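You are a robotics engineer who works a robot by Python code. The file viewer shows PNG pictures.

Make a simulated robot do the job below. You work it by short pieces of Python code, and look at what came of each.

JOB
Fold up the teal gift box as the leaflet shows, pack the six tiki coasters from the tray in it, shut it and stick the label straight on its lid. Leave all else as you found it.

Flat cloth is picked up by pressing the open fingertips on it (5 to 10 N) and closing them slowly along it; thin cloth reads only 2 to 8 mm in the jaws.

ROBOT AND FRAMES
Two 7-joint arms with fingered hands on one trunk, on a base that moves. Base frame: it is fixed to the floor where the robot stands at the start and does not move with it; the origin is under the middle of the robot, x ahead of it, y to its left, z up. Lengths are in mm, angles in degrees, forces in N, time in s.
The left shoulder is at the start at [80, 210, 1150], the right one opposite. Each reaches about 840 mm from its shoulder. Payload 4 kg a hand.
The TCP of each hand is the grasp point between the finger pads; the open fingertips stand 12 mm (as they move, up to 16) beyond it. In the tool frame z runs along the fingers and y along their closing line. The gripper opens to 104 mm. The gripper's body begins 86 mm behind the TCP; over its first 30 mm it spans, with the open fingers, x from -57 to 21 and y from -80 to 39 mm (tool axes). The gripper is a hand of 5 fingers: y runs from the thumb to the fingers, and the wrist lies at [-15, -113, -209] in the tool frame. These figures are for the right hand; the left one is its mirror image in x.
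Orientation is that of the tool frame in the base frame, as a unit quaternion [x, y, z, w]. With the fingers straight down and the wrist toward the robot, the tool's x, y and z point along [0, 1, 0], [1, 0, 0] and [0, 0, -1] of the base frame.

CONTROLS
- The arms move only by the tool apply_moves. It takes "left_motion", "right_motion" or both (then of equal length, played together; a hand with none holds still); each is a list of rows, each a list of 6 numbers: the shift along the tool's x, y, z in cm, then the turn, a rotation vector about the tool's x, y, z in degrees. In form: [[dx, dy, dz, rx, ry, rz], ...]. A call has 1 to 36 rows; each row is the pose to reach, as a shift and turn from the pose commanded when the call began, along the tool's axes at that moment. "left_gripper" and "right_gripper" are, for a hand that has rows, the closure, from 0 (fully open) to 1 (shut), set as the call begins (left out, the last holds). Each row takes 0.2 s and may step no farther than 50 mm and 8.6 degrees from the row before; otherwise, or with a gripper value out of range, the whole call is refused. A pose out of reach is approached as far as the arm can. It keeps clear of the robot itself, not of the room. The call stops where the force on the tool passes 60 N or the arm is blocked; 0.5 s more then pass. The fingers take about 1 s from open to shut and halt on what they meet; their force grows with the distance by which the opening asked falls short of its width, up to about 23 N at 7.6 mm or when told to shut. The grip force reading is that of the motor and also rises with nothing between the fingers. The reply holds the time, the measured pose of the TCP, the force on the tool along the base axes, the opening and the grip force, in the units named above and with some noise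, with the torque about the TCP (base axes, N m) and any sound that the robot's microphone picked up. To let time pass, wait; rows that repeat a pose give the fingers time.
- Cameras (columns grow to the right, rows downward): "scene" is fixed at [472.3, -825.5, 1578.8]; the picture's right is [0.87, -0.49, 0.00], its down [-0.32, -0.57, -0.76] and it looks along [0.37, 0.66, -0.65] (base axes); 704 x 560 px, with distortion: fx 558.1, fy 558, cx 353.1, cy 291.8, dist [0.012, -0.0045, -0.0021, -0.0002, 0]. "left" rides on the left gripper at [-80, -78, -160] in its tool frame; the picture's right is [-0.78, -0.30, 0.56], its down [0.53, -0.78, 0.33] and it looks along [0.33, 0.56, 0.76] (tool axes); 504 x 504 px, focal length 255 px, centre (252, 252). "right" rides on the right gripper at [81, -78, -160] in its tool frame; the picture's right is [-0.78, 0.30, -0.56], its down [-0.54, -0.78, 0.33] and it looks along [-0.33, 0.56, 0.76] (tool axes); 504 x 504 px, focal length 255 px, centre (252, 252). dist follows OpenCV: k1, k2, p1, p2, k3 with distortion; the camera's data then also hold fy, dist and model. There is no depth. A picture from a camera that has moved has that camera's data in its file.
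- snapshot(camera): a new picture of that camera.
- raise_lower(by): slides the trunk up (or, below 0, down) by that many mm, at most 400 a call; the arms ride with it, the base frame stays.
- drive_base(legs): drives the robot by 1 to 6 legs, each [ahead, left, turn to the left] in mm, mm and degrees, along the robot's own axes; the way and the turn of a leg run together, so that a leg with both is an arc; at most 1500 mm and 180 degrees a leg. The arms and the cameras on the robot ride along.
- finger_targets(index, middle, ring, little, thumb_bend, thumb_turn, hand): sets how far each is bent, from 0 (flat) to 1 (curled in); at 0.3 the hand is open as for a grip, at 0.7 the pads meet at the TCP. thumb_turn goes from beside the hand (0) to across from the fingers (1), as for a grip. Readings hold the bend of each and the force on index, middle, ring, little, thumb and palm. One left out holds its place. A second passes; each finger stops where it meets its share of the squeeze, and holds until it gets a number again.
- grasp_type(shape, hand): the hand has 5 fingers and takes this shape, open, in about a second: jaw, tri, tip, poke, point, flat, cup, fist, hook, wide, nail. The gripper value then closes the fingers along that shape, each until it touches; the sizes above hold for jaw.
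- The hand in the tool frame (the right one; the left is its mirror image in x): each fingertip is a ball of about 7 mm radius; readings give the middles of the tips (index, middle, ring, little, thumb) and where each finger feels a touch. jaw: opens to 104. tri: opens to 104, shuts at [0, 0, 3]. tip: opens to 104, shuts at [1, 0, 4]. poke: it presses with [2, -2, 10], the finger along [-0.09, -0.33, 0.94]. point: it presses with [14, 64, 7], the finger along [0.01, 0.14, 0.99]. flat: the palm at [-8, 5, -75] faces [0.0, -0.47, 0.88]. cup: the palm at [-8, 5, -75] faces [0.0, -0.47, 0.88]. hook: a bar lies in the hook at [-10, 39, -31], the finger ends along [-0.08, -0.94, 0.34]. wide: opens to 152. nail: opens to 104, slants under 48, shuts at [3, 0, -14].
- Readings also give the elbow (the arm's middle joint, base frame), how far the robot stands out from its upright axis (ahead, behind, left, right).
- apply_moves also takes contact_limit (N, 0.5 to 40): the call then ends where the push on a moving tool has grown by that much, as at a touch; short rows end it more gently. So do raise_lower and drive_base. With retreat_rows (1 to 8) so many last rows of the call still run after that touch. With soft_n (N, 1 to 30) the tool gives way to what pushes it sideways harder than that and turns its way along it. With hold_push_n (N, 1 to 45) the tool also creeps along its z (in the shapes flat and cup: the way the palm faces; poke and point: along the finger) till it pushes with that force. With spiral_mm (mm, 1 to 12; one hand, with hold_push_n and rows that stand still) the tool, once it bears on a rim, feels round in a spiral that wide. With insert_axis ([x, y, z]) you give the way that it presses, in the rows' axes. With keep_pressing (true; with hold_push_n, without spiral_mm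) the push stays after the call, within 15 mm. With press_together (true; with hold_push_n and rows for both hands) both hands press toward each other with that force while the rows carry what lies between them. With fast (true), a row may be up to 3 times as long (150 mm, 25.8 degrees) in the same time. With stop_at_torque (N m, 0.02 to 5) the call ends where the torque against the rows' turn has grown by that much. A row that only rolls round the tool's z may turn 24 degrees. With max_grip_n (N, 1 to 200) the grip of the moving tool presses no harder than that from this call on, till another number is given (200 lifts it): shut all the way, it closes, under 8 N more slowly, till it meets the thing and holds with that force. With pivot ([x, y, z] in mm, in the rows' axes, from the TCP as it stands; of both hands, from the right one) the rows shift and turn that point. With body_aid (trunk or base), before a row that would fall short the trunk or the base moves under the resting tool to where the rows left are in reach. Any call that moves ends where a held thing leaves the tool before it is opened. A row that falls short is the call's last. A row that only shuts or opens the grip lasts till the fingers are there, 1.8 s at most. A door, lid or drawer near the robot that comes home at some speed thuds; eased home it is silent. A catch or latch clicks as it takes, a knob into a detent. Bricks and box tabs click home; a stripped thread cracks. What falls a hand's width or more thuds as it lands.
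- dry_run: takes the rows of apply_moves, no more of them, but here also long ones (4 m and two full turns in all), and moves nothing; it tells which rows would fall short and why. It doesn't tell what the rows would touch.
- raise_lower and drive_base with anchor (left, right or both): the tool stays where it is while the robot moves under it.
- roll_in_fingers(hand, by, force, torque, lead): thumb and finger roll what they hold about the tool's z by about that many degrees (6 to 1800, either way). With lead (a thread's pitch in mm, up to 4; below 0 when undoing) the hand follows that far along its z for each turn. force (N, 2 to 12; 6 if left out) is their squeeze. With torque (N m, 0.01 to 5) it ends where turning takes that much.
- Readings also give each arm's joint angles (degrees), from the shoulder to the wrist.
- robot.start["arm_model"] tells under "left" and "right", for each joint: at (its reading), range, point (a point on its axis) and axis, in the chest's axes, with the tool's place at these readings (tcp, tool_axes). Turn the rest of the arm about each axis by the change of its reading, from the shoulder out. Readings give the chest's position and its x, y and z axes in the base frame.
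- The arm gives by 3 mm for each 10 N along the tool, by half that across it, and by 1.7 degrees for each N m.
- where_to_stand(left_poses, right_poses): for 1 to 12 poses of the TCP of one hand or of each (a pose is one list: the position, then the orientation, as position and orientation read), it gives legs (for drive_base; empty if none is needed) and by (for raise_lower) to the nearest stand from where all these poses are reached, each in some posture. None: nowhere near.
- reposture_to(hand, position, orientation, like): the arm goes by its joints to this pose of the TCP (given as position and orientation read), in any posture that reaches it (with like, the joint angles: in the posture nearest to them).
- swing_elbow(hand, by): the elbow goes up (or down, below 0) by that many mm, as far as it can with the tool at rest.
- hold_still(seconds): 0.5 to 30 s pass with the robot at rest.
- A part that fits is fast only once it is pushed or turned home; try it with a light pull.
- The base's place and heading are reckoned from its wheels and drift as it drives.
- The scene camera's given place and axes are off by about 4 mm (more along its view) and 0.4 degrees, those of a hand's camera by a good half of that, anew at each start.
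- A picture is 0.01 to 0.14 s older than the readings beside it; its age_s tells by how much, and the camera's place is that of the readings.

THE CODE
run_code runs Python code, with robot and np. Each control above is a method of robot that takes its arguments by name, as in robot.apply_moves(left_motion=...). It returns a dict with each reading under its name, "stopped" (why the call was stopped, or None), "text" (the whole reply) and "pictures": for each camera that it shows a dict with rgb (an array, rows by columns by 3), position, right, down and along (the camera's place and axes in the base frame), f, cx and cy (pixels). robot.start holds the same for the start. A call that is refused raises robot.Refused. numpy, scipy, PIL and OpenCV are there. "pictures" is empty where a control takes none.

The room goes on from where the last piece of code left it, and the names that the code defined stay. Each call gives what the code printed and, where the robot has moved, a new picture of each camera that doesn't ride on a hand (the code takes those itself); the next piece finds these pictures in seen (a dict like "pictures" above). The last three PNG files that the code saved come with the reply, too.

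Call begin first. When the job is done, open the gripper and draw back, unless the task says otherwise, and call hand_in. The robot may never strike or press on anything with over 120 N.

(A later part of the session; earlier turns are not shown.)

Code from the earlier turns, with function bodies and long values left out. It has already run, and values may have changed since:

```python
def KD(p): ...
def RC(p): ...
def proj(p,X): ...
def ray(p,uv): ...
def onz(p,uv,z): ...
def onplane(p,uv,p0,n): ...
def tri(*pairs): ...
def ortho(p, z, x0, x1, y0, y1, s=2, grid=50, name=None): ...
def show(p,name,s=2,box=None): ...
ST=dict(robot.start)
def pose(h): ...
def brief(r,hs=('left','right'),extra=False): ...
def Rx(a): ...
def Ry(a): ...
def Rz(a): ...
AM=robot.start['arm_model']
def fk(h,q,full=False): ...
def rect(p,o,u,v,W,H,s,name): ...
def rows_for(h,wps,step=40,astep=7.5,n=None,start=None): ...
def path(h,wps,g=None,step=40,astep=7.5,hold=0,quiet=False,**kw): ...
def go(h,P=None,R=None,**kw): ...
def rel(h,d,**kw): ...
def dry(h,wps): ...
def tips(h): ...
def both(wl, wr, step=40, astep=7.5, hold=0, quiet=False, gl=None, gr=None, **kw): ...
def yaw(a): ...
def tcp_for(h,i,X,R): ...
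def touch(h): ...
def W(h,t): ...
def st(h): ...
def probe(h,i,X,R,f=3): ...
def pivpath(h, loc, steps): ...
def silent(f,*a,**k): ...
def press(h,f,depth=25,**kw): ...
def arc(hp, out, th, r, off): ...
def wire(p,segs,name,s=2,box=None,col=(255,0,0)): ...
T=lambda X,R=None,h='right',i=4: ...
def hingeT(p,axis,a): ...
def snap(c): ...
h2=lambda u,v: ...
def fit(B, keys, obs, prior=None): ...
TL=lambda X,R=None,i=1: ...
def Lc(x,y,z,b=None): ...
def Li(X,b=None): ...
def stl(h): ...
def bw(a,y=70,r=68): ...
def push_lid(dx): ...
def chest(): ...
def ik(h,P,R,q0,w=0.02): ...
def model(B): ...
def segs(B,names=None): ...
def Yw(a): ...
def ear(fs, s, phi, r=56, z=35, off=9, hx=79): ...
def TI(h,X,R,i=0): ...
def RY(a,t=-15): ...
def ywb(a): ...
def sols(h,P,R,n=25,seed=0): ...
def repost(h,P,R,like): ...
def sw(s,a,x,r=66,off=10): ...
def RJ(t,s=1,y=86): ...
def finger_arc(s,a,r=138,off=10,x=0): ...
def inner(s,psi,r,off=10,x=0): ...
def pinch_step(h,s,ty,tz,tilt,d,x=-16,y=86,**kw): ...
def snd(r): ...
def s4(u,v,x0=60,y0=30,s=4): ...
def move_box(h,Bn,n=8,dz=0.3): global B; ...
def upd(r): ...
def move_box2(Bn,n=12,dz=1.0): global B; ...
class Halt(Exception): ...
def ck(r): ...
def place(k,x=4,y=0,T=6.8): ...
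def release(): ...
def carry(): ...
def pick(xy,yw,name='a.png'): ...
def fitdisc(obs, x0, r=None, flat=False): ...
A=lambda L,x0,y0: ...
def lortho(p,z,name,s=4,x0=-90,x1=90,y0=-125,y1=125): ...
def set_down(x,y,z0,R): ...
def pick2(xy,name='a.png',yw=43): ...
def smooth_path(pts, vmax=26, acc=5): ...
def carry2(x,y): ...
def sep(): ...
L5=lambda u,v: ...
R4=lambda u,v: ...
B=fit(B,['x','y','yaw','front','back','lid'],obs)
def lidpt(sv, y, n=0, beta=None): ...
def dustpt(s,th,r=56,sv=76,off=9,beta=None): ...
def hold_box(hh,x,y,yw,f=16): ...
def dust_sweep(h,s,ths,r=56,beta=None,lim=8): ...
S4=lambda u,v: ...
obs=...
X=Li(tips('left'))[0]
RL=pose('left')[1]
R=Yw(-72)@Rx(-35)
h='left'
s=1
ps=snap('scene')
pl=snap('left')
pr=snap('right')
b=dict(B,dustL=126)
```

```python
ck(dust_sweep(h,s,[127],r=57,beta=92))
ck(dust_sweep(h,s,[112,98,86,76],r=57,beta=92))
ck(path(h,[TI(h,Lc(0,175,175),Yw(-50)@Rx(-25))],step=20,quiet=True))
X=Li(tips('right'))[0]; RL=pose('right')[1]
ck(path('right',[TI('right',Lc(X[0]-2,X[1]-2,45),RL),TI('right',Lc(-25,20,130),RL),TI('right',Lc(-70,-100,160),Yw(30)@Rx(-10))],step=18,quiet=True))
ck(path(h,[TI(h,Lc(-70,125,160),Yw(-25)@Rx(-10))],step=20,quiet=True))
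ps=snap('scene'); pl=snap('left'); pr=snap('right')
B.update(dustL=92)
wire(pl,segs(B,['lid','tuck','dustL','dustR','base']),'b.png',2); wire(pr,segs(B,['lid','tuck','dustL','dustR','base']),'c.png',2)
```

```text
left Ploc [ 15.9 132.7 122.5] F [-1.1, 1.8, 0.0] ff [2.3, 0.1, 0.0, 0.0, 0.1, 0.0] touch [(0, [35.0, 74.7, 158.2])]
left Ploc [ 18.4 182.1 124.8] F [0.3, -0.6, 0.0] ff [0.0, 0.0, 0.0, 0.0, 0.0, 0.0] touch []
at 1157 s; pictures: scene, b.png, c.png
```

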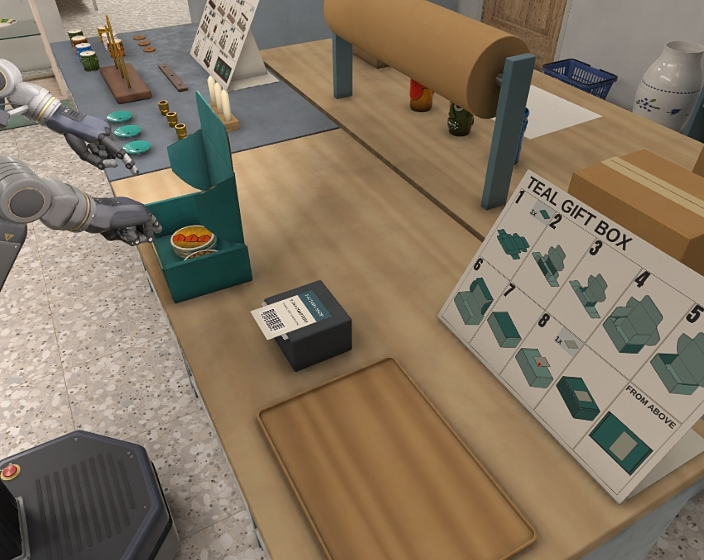

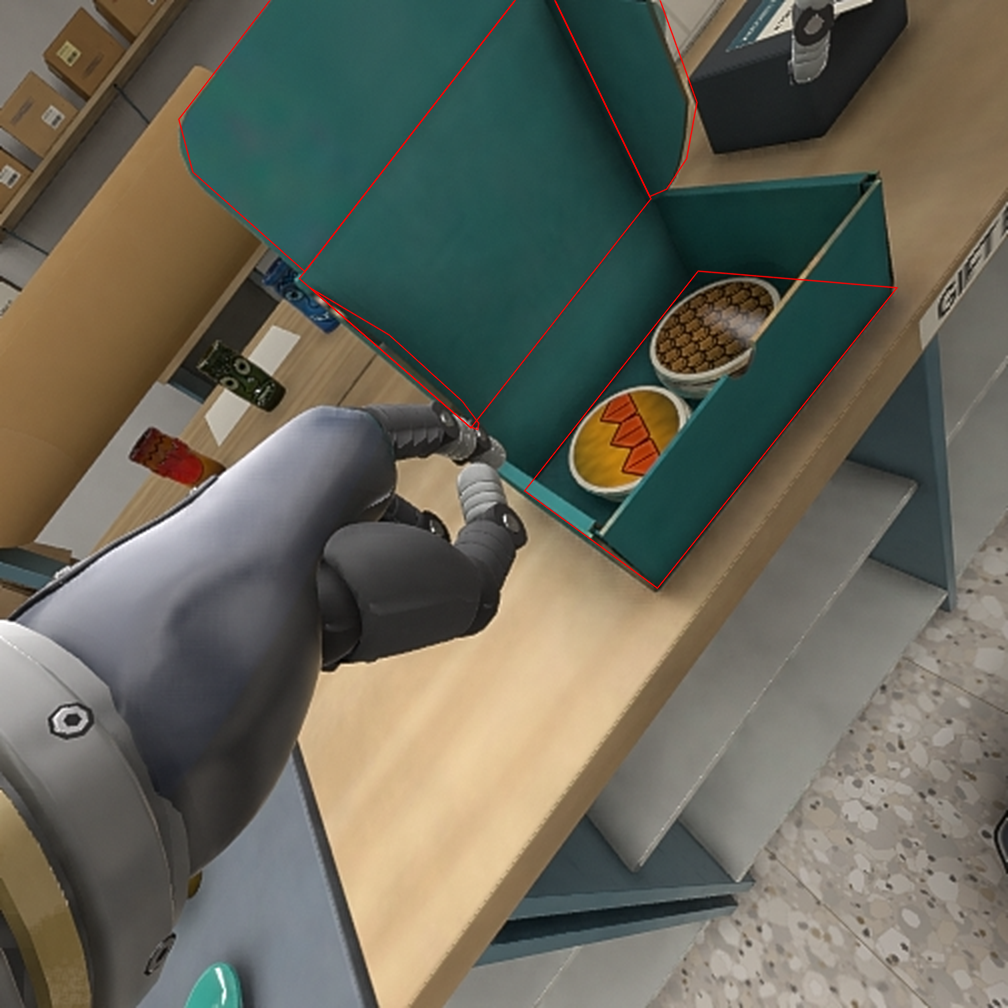

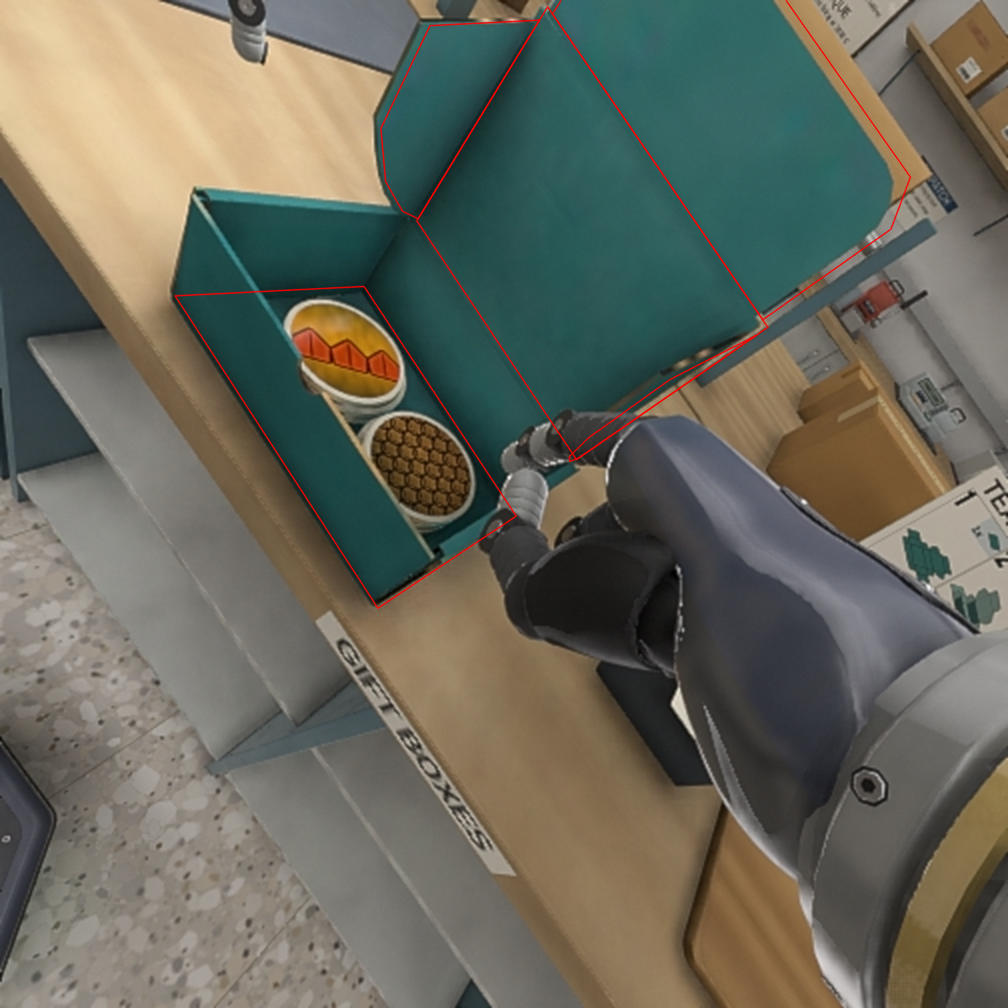

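```python
B.update(dustL=89,dustR=94)
def HS(phi,pitch=0):
    # left hand, thumb up; phi: azimuth of the tool z in the box frame
    p=np.radians(phi); z=np.array([np.cos(p),np.sin(p),0]); x=np.array([0,0,-1.]); y=np.cross(z,x)
    return Rz(B['yaw'])@Ry(pitch)@np.stack([x,y,z],1)
def tuckpt(th,r=58,off=9,y=0,beta=None):
    t=np.radians(th); return lidpt(150+r*np.cos(t)+off*np.sin(t),y,-r*np.sin(t)+off*np.cos(t),beta)
print(AM['left']['range'], ST['left_joint angles'],ST['right_joint angles'],ST['chest position'])
for phi in(-45,-55,-65):
    R=HS(phi); P=tcp_for('left',0,Lc(69,0,198),R); print(phi,ik('left',P,R,ST['left_joint angles']),ik('left',P,R,[20,40,-40,100,0,-40,0]))
for th in(-5,60,115):
    R=Yw(15)@Rx(10); P=tcp_for('right',0,Lc(*tuckpt(th)),R); print(th,tuckpt(th).round(),ik('right',P,R,ST['right_joint angles']))
dry('left',[TI('left',Lc(-40,60,198),HS(-55)),TI('left',Lc(69,0,198),HS(-55))])
```

```text
[[-107.0, 107.0], [-66.0, 124.0], [-147.0, 147.0], [2.0, 147.0], [-164.0, 164.0], [-115.0, 115.0], [-172.0, 172.0]] [77.3, 7.6, -65.9, 135.3, 33.6, -95.3, -21.2] [62.7, 2.6, -65.4, 138.7, 17.8, -96.6, -14.5] [154.7, 137.1, 1258.7]
-45 (array([ 79. , -58.1, -62.5, 100.2,  70.5, -29.5, -36.1]), 0.0, array([ 165.,   95., 1108.])) (array([ 10.5,   0.2, -49.2, 100.3, -70.5, -29.2, 158.2]), 0.1, array([216., 359., 959.]))
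-55 (array([ 80.9, -50. , -63.9, 103.2,  57.9, -40.7, -16.1]), 0.0, array([ 177.,  116., 1073.])) (array([ 56.1, -15.6, -72.1, 103.2,  30.7, -11.4,  45. ]), 0.0, array([167., 285., 972.]))
-65 (array([ 87.1, -43. , -67. , 103.2,  54.7, -54.6,  -6.4]), 0.0, array([ 203.,  137., 1045.])) (array([ 21.8,  -4.1, -38. , 103.2,  55.9, -18.6,  33. ]), 0.0, array([192., 344., 961.]))
-5 [ 92.   0. 289.] (array([   3. ,   75. ,  -38.1,   82. ,   37.4, -115. ,   34. ]), 0.0, array([ 518.,  -99., 1166.]))
60 [ 32.   0. 269.] (array([  10.6,   75.6,  -50.3,   96.4,   49.8, -115. ,   49.4]), 0.0, array([ 514., -140., 1172.]))
115 [ 22.   0. 216.] (array([   9.1,   62.7,  -49.1,  101.5,   37.9, -115. ,   45.9]), 0.0, array([ 489., -128., 1110.]))
every row is in reach
left fingertips at the last pose, as now bent (base frame): [[716.0, 141.0, 1062.0], [628.0, 152.0, 1039.0], [622.0, 155.0, 1023.0], [620.0, 159.0, 1011.0], [675.0, 146.0, 1065.0]]
at 1157 s; pictures: scene
```

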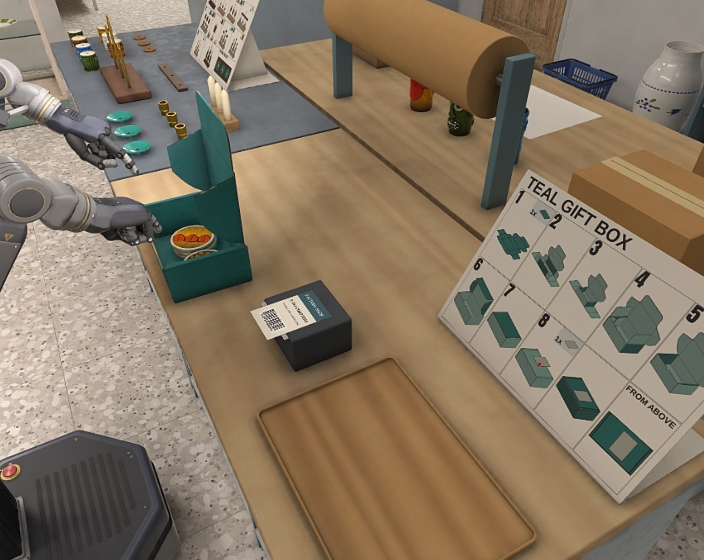

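```python
r=upd(robot.drive_base(legs=[[-70,0,0]],anchor='both')); print(r['stopped'])
r=upd(robot.raise_lower(by=140,anchor='both')); brief(r,extra=True); print(ST['chest position'])
RT=Yw(25)@Rx(8)
for th in(-5,60,115):
    P=tcp_for('right',0,Lc(*tuckpt(th)),RT); print(th,ik('right',P,RT,ST['right_joint angles']))
ck(path('right',[TI('right',Lc(-50,-100,260),Yw(28)@Rx(0)),TI('right',Lc(0,-40,345),RT)],step=30,quiet=True)); print(ST['right_joint angles'],ST['right_elbow'])
ck(path('left',[TI('left',Lc(-50,60,198),HS(-55))],step=30,astep=6,quiet=True)); print(ST['left_joint angles'],ST['left_elbow'])
ps=snap('scene'); pl=snap('left'); pr=snap('right')
wire(pl,segs(B,['lid','tuck','dustL','dustR','base']),'b.png',2); wire(pr,segs(B,['lid','tuck','dustL','dustR','base']),'c.png',2)
```

```text
None
t=1161.8 stop=None
 left p=[533.2, 310.0, 1010.3] F=[0.5, 1.0, 0.6] w=95.8 ff=[0.0, 0.0, 0.0, 0.0, 0.0, 0.0]
    j=[80.3, -7.6, -64.8, 108.0, 26.7, -71.4, -47.4] el=[137.6, 303.1, 1100.3] tips=[[-13.2, 61.5, -0.1], [9.1, -6.8, -57.1], [25.2, -10.1, -62.3], [36.7, -10.2, -66.9], [-17.1, 29.6, -26.3]]
 right p=[521.0, 8.7, 1008.5] F=[0.4, 0.6, 0.3] w=95.8 ff=[0.0, 0.0, 0.1, 0.1, 0.0, 0.1]
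    j=[66.2, -12.4, -59.0, 111.1, 15.7, -68.1, -39.6] el=[120.3, -12.9, 1108.5] tips=[[13.2, 63.4, -0.1], [-8.8, -7.2, -58.3], [-24.2, -9.7, -64.0], [-37.0, -10.4, -66.8], [16.6, 30.5, -26.7]]
[86.6, 137.2, 1397.9]
-5 (array([  4.7,  58.8, -37.6,  70.6,  29.3, -89.7,  12.6]), 0.0, array([ 412., -105., 1229.]))
60 (array([  7.5,  49.2, -40.4,  85.9,  25.5, -94.5,  17.2]), 0.0, array([ 379., -114., 1191.]))
115 (array([  9.8,  41.8, -43.9,  86.4,  21.9, -88. ,  16.9]), 0.0, array([ 350., -118., 1165.]))
[18.9, 59.9, -46.8, 97.5, 41.1, -104.7, 24.5] [400.0, -168.3, 1237.9]
[88.9, -44.5, -38.6, 86.0, 76.4, -66.0, -40.7] [146.7, 124.1, 1196.5]
at 1168 s; pictures: scene, b.png, c.png
```

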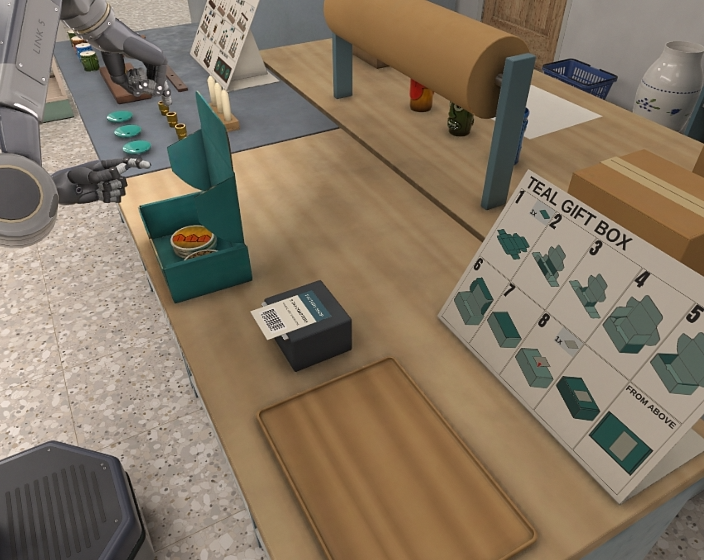

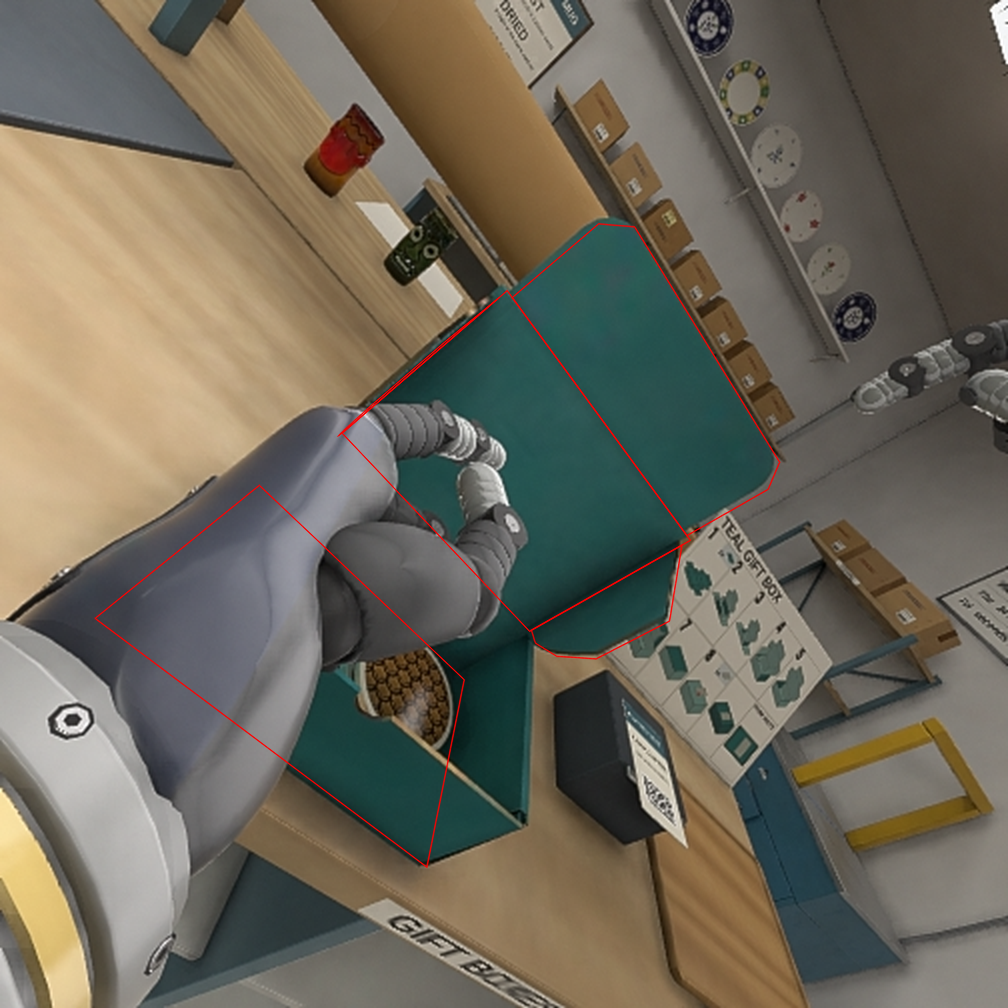

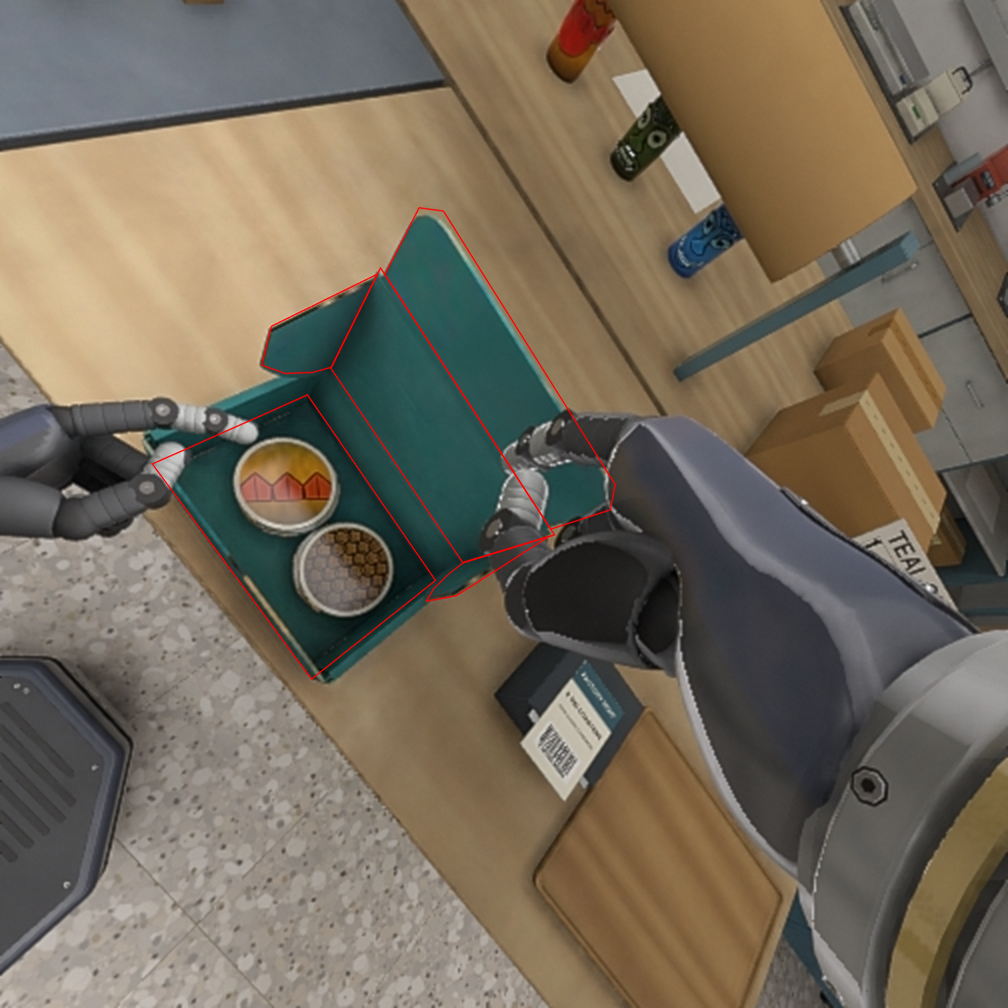

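```python
R=HS(-55); P=tcp_for('left',0,Lc(-50,60,198),R)
q0=np.array(ST['left_joint angles']); c,A_=chest()
for like in ([20,-5,-35,90,55,-20,30],[10,5,-45,90,-60,-30,150],[40,0,-60,90,0,-20,80]):
    q,e,el=ik('left',P,R,like); print(q,e,el)
    print('  ',[np.round(Li(c+A_@(lambda o:o[0]+o[1]@np.array([-13,62,0]))(fk('left',q0+(q-q0)*t)))).tolist() for t in np.linspace(0,1,6)])
r=upd(robot.swing_elbow(hand='left',by=-150)); brief(r,('left',),True)
```

```text
[ 54.7 -27.6 -38.4  86.3 104.4 -40.5 -40.3] 0.0 [  67.  226. 1141.]
   [[-50.0, 57.0, 197.0], [-55.0, 59.0, 192.0], [-57.0, 62.0, 191.0], [-57.0, 63.0, 191.0], [-54.0, 63.0, 194.0], [-50.0, 60.0, 198.0]]
[ 22.6 -19.5 -24.8  86.3 -49.2  27.2 127.4] 0.0 [  53.  306. 1123.]
   [[-50.0, 57.0, 197.0], [-97.0, 51.0, 42.0], [-138.0, 130.0, -27.0], [-116.0, 203.0, 11.0], [-63.0, 181.0, 110.0], [-50.0, 60.0, 198.0]]
[  4.7 -17.5 -14.2  86.3 -33.1  23.2 116.7] 0.0 [  56.  339. 1120.]
   [[-50.0, 57.0, 197.0], [-107.0, 43.0, 43.0], [-152.0, 113.0, -32.0], [-130.0, 185.0, -4.0], [-71.0, 172.0, 93.0], [-50.0, 60.0, 197.0]]
t=1170.3 stop=None
 left p=[547.0, 173.4, 1046.2] F=[0.0, 0.5, -0.3] w=95.8 ff=[0.1, 0.0, 0.1, 0.0, 0.0, 0.1]
    j=[16.7, -18.6, -22.0, 86.0, 137.2, -25.6, -57.3] el=[52.7, 322.1, 1122.3] tips=[[-13.2, 61.5, -0.1], [9.1, -6.8, -57.1], [25.2, -10.1, -62.3], [36.7, -10.2, -66.9], [-17.1, 29.6, -26.3]]
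  # left hand out of reach, approached as far as the arm can: row 1
at 1170 s; pictures: scene
```

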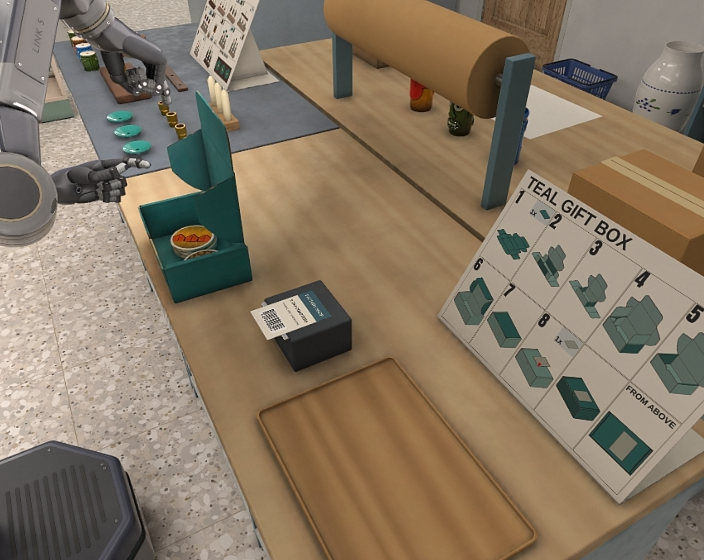

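```python
RS=HS(-55)
ck(path('left',[TI('left',Lc(0,5,205),RS),TI('left',Lc(58,0,205),RS)],step=25,quiet=True)); print(ST['left_joint angles'],ST['left_elbow'])
r=silent(path,'left',[TI('left',Lc(71,0,205),RS)],step=3,contact_limit=3,quiet=True,hold=1); stl('left'); print(Li(tips('left')))
ck(path('right',[TI('right',Lc(60,-5,345),RT),TI('right',Lc(97,0,340),RT),TI('right',Lc(97,0,292),RT)],step=20,quiet=True,contact_limit=3)); stl('right'); print(Li(tips('right'))[[0,4]])
ps=snap('scene'); pl=snap('left'); pr=snap('right')
wire(pl,segs(B,['lid','tuck','dustL','dustR','base']),'b.png',2); wire(pr,segs(B,['lid','tuck','dustL','dustR','base']),'c.png',2); show(ps,'a.png',4,(60,20,320,320))
```

```text
[98.6, -12.5, -108.0, 69.6, 140.3, -18.1, -63.9] [152.3, 286.5, 1101.9]
left Ploc [ 20.9 -32.8 191.5] F [-0.9, -0.4, 0.1] ff [0.7, 0.1, 0.1, 0.0, 0.0, 0.0] touch [(0, [81.3, 3.0, 201.2])]
[[ 72.4   3.6 205. ]
 [-17.4  10.1 182.4]
 [-23.   12.4 166.3]
 [-25.7  16.2 154.8]
 [ 30.1   5.7 208.6]]
right Ploc [ 46.2 -38.4 298.5] F [-0.2, -0.5, 0.7] ff [0.5, 0.1, 0.0, 0.0, 0.0, 0.1] touch [(0, [89.8, -0.9, 308.4])]
[[ 97.6  -0.1 289.5]
 [ 70.1  -9.  320.5]]
at 1181 s; pictures: scene, b.png, c.png, a.png
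```

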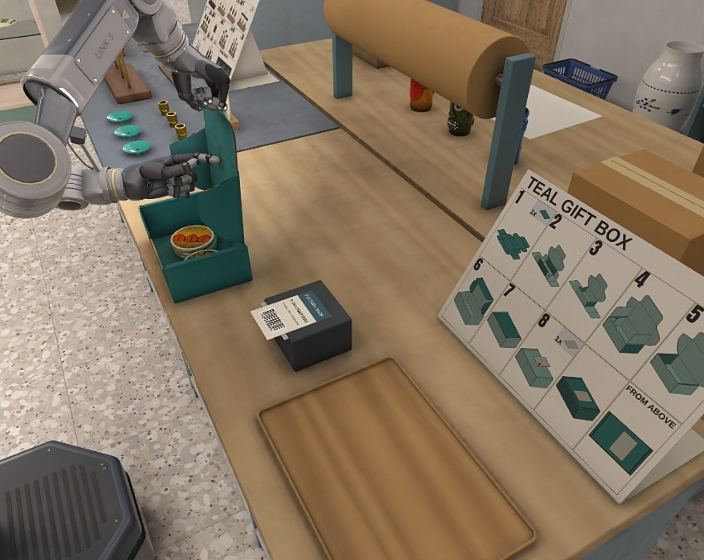

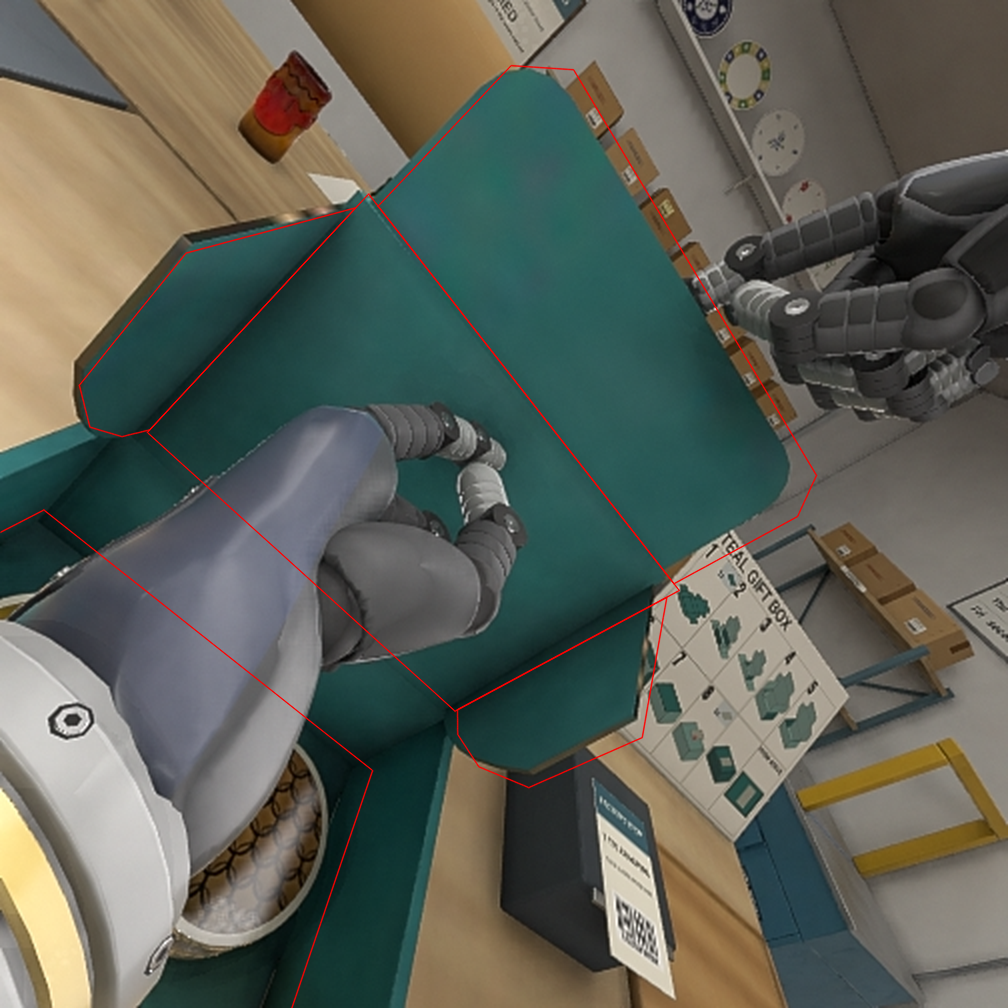

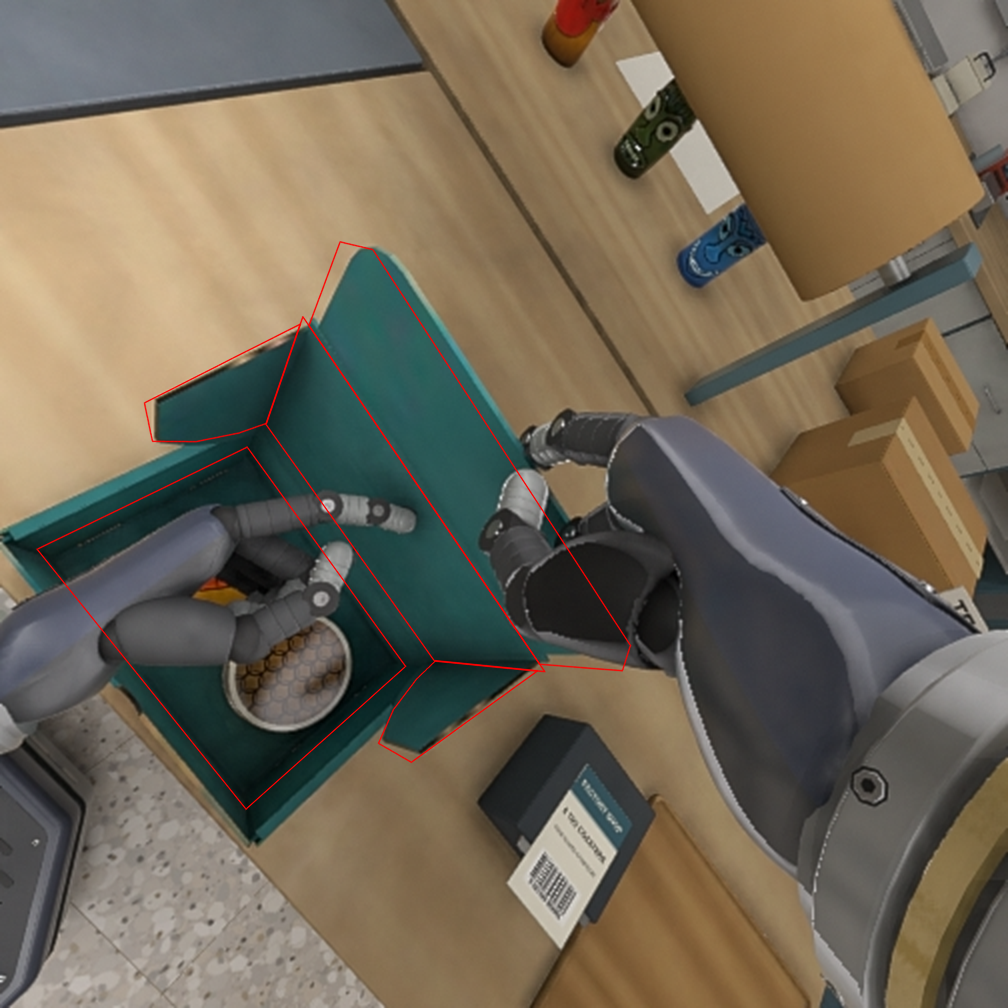

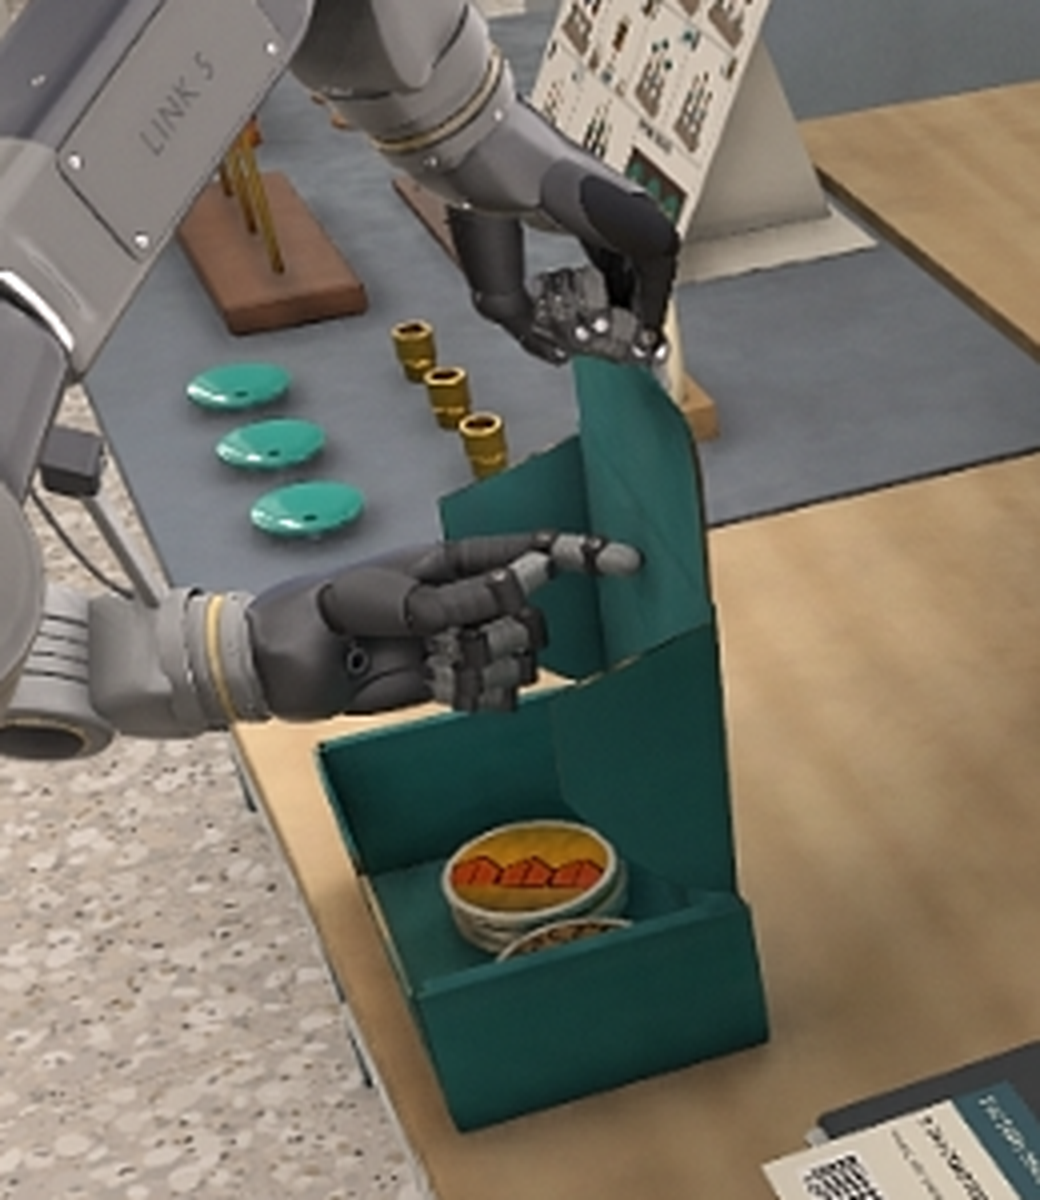

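```python
ck(path('left',[TI('left',Lc(65,1,207),RS)],step=3,quiet=True))
def tuck_sweep(ths,beta=89,r=58,lim=10):
    r_=path('right',[TI('right',Lc(*tuckpt(th,r=r,beta=beta)),RT) for th in ths],step=5,contact_limit=lim,quiet=True,hold=1); stl('right'); stl('left'); return r_
ck(tuck_sweep([0,12,24,36,48]))
ck(tuck_sweep([58,68,76]))
ck(path('left',[TI('left',Lc(64,1,186),RS)],step=3,quiet=True,contact_limit=8)); stl('left')
ps=snap('scene'); pl=snap('left'); pr=snap('right')
b=dict(B,lid=1,tuck=76)
wire(pl,segs(b,['lid','tuck','dustL','dustR','base']),'b.png',2); wire(ps,segs(b,['lid','tuck','dustL','dustR','base']),'a.png',4,(60,20,320,320))
```

```text
right Ploc [-10.8 -39.7 287.5] F [4.8, 0.0, 2.1] ff [4.8, 0.0, 0.0, 0.0, 0.0, 0.0] touch [(0, [35.8, 0.1, 277.0])]
left Ploc [ 15.  -36.1 192. ] F [-7.0, -0.5, -3.6] ff [6.9, 0.0, 0.0, 0.0, 0.1, 0.0] touch [(0, [74.3, -1.5, 211.6])]
right Ploc [-30.2 -37.3 261.9] F [2.7, -0.6, 3.3] ff [4.2, 0.0, 0.0, 0.0, 0.0, 0.0] touch [(0, [18.0, 1.8, 248.1])]
left Ploc [ 14.3 -37.5 192.3] F [-5.0, -0.3, -2.7] ff [5.8, 0.0, 0.0, 0.1, 0.1, 0.1] touch [(0, [72.9, -2.5, 211.9])]
left Ploc [ 13.7 -31.5 174.6] F [-2.0, 0.3, 0.6] ff [1.7, 0.0, 0.0, 0.0, 0.1, 0.0] touch [(0, [73.2, 5.7, 193.3])]
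at 1190 s; pictures: scene, b.png, a.png
```

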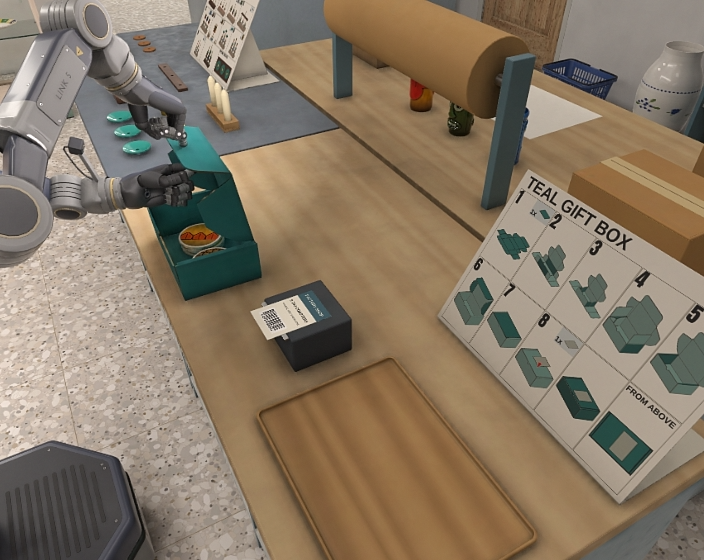

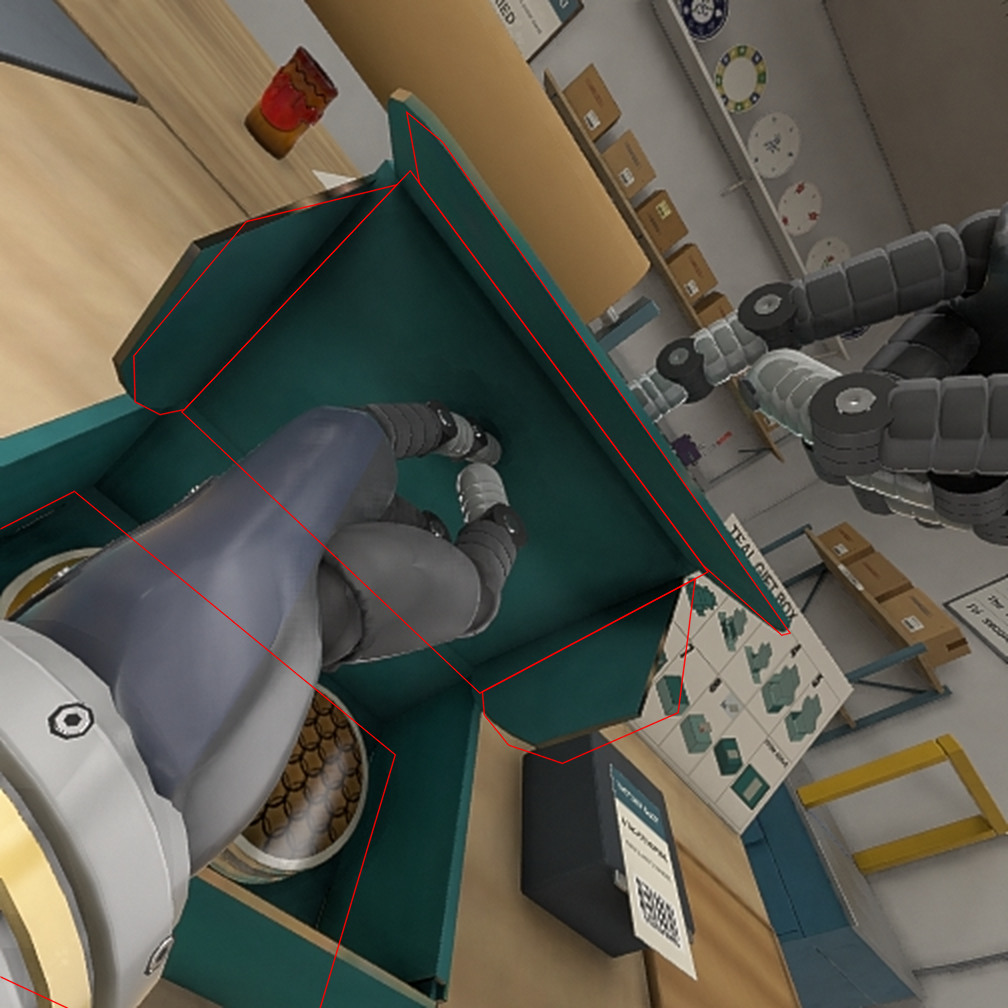

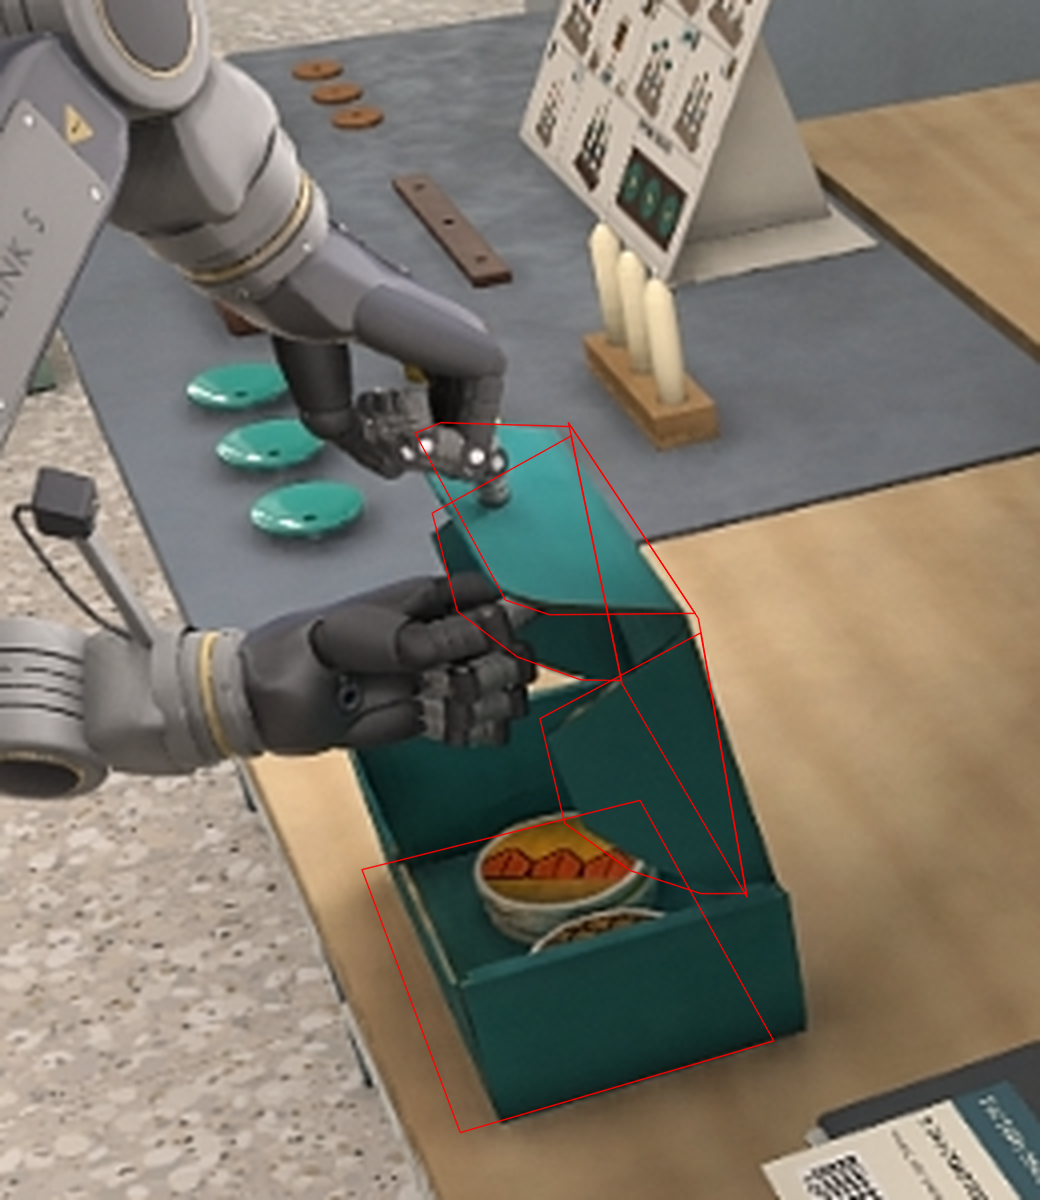

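```python
wire(pr,segs(dict(b,x=B['x']+18,lid=9,tuck=68),['lid','tuck','dustL','dustR','base','front']),'c.png',2)
S6=lambda u,v: s4(u,v,60,20,4)
Bs=fit(dict(B),['x','y','yaw'],[(ps,'base',0,S6(503,1120)),(ps,'base',3,S6(806,1028)),(ps,'sideR',3,S6(459,987)),(ps,'sideR',2,S6(789,893))])
# scene offset, from the last fit at the old place
B0=fit(dict(B),['x','y','yaw'],[(ps,'base',0,S6(461,1131)),(ps,'base',3,S6(768,1040)),(ps,'sideR',3,S6(419,996)),(ps,'sideR',2,S6(749,905))])
print({k:round(Bs[k]-B0[k],1) for k in('x','y','yaw')})
```

```text
{'x': 661.4, 'y': 143.3, 'yaw': -1.7} res [-1.   0.4  0.2 -0.3  0.5 -0.2  0.3 -0.1]
{'x': 643.3, 'y': 144.5, 'yaw': -2.3} res [-0.8  0.3  0.5 -0.4 -0.4  0.2  0.7 -0.3]
{'x': 18.1, 'y': -1.2, 'yaw': 0.6}
at 1190 s; pictures: c.png
```

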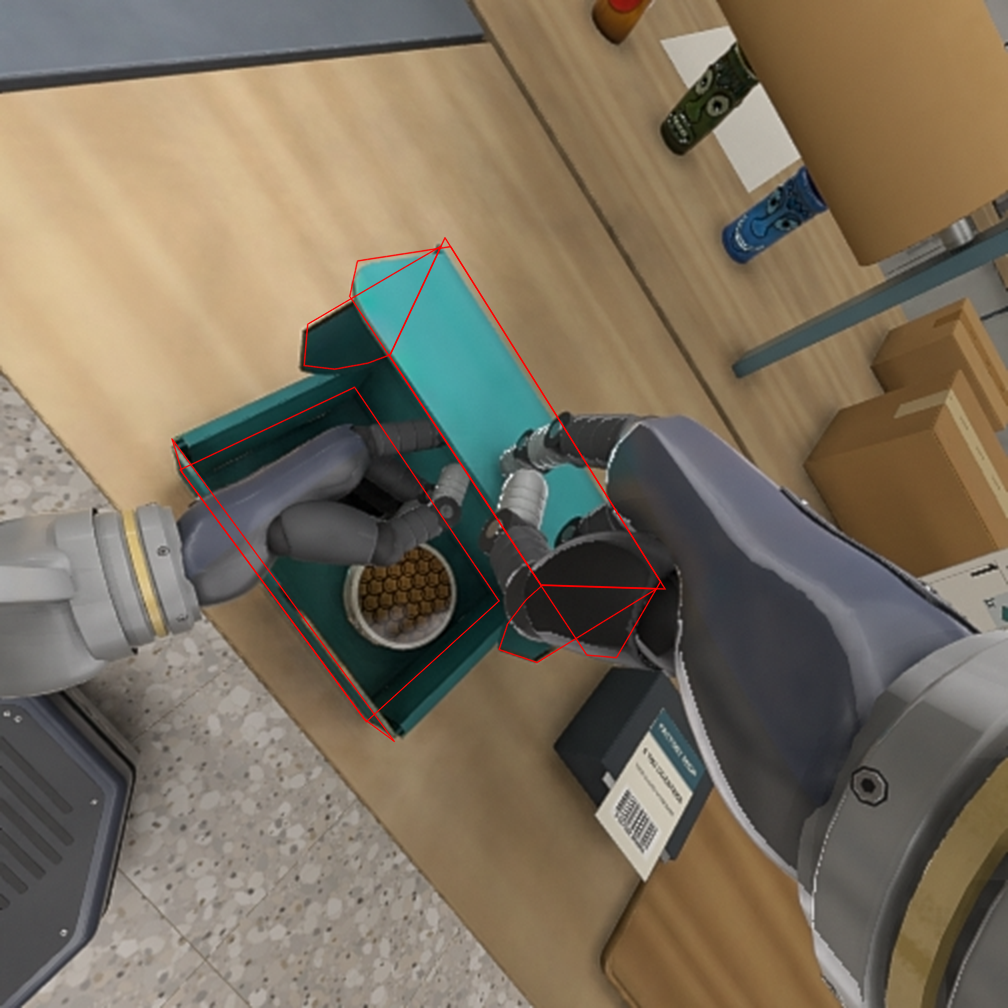

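```python
B.update(x=663.6,y=141.9,yaw=-2.4,lid=9,tuck=68)
print(Li(tips('left'))[0],Li(tips('right'))[0],tuckpt(68,beta=81))
RS=pose('left')[1]; RT=pose('right')[1]
ck(path('left',[TI('left',Lc(51,2,170),RS)],step=3,quiet=True,contact_limit=8)); stl('left')
ck(tuck_sweep([74,82,90,98,106],beta=82))
ps=snap('scene'); pl=snap('left'); pr=snap('right')
b=dict(B,lid=8,tuck=106)
wire(pl,segs(b,['lid','tuck','dustL','dustR','base']),'b.png',2); wire(ps,segs(b,['lid','tuck','dustL','dustR','base']),'a.png',4,(60,20,320,320));wire(pr,segs(b,['lid','tuck','dustL','dustR','base']),'c.png',2)
```

```text
[ 48.9   6.4 188. ] [ -1.2   0.3 254.1] [  0.04592598   0.         251.96974282]
left Ploc [ -4.6 -34.1 156.4] F [0.2, 0.1, -0.2] ff [0.1, 0.0, 0.0, 0.0, 0.0, 0.0] touch []
right Ploc [-51.1 -36.4 224.3] F [0.1, 2.3, 3.2] ff [4.0, 0.0, 0.0, 0.0, 0.0, 0.0] touch [(0, [6.6, 1.2, 209.3])]
left Ploc [ -3.6 -32.7 156.2] F [-0.5, 0.2, -1.1] ff [0.5, 0.1, 0.0, 0.0, 0.0, 0.1] touch [(0, [55.4, 1.3, 176.0])]
at 1195 s; pictures: scene, b.png, a.png, c.png
```

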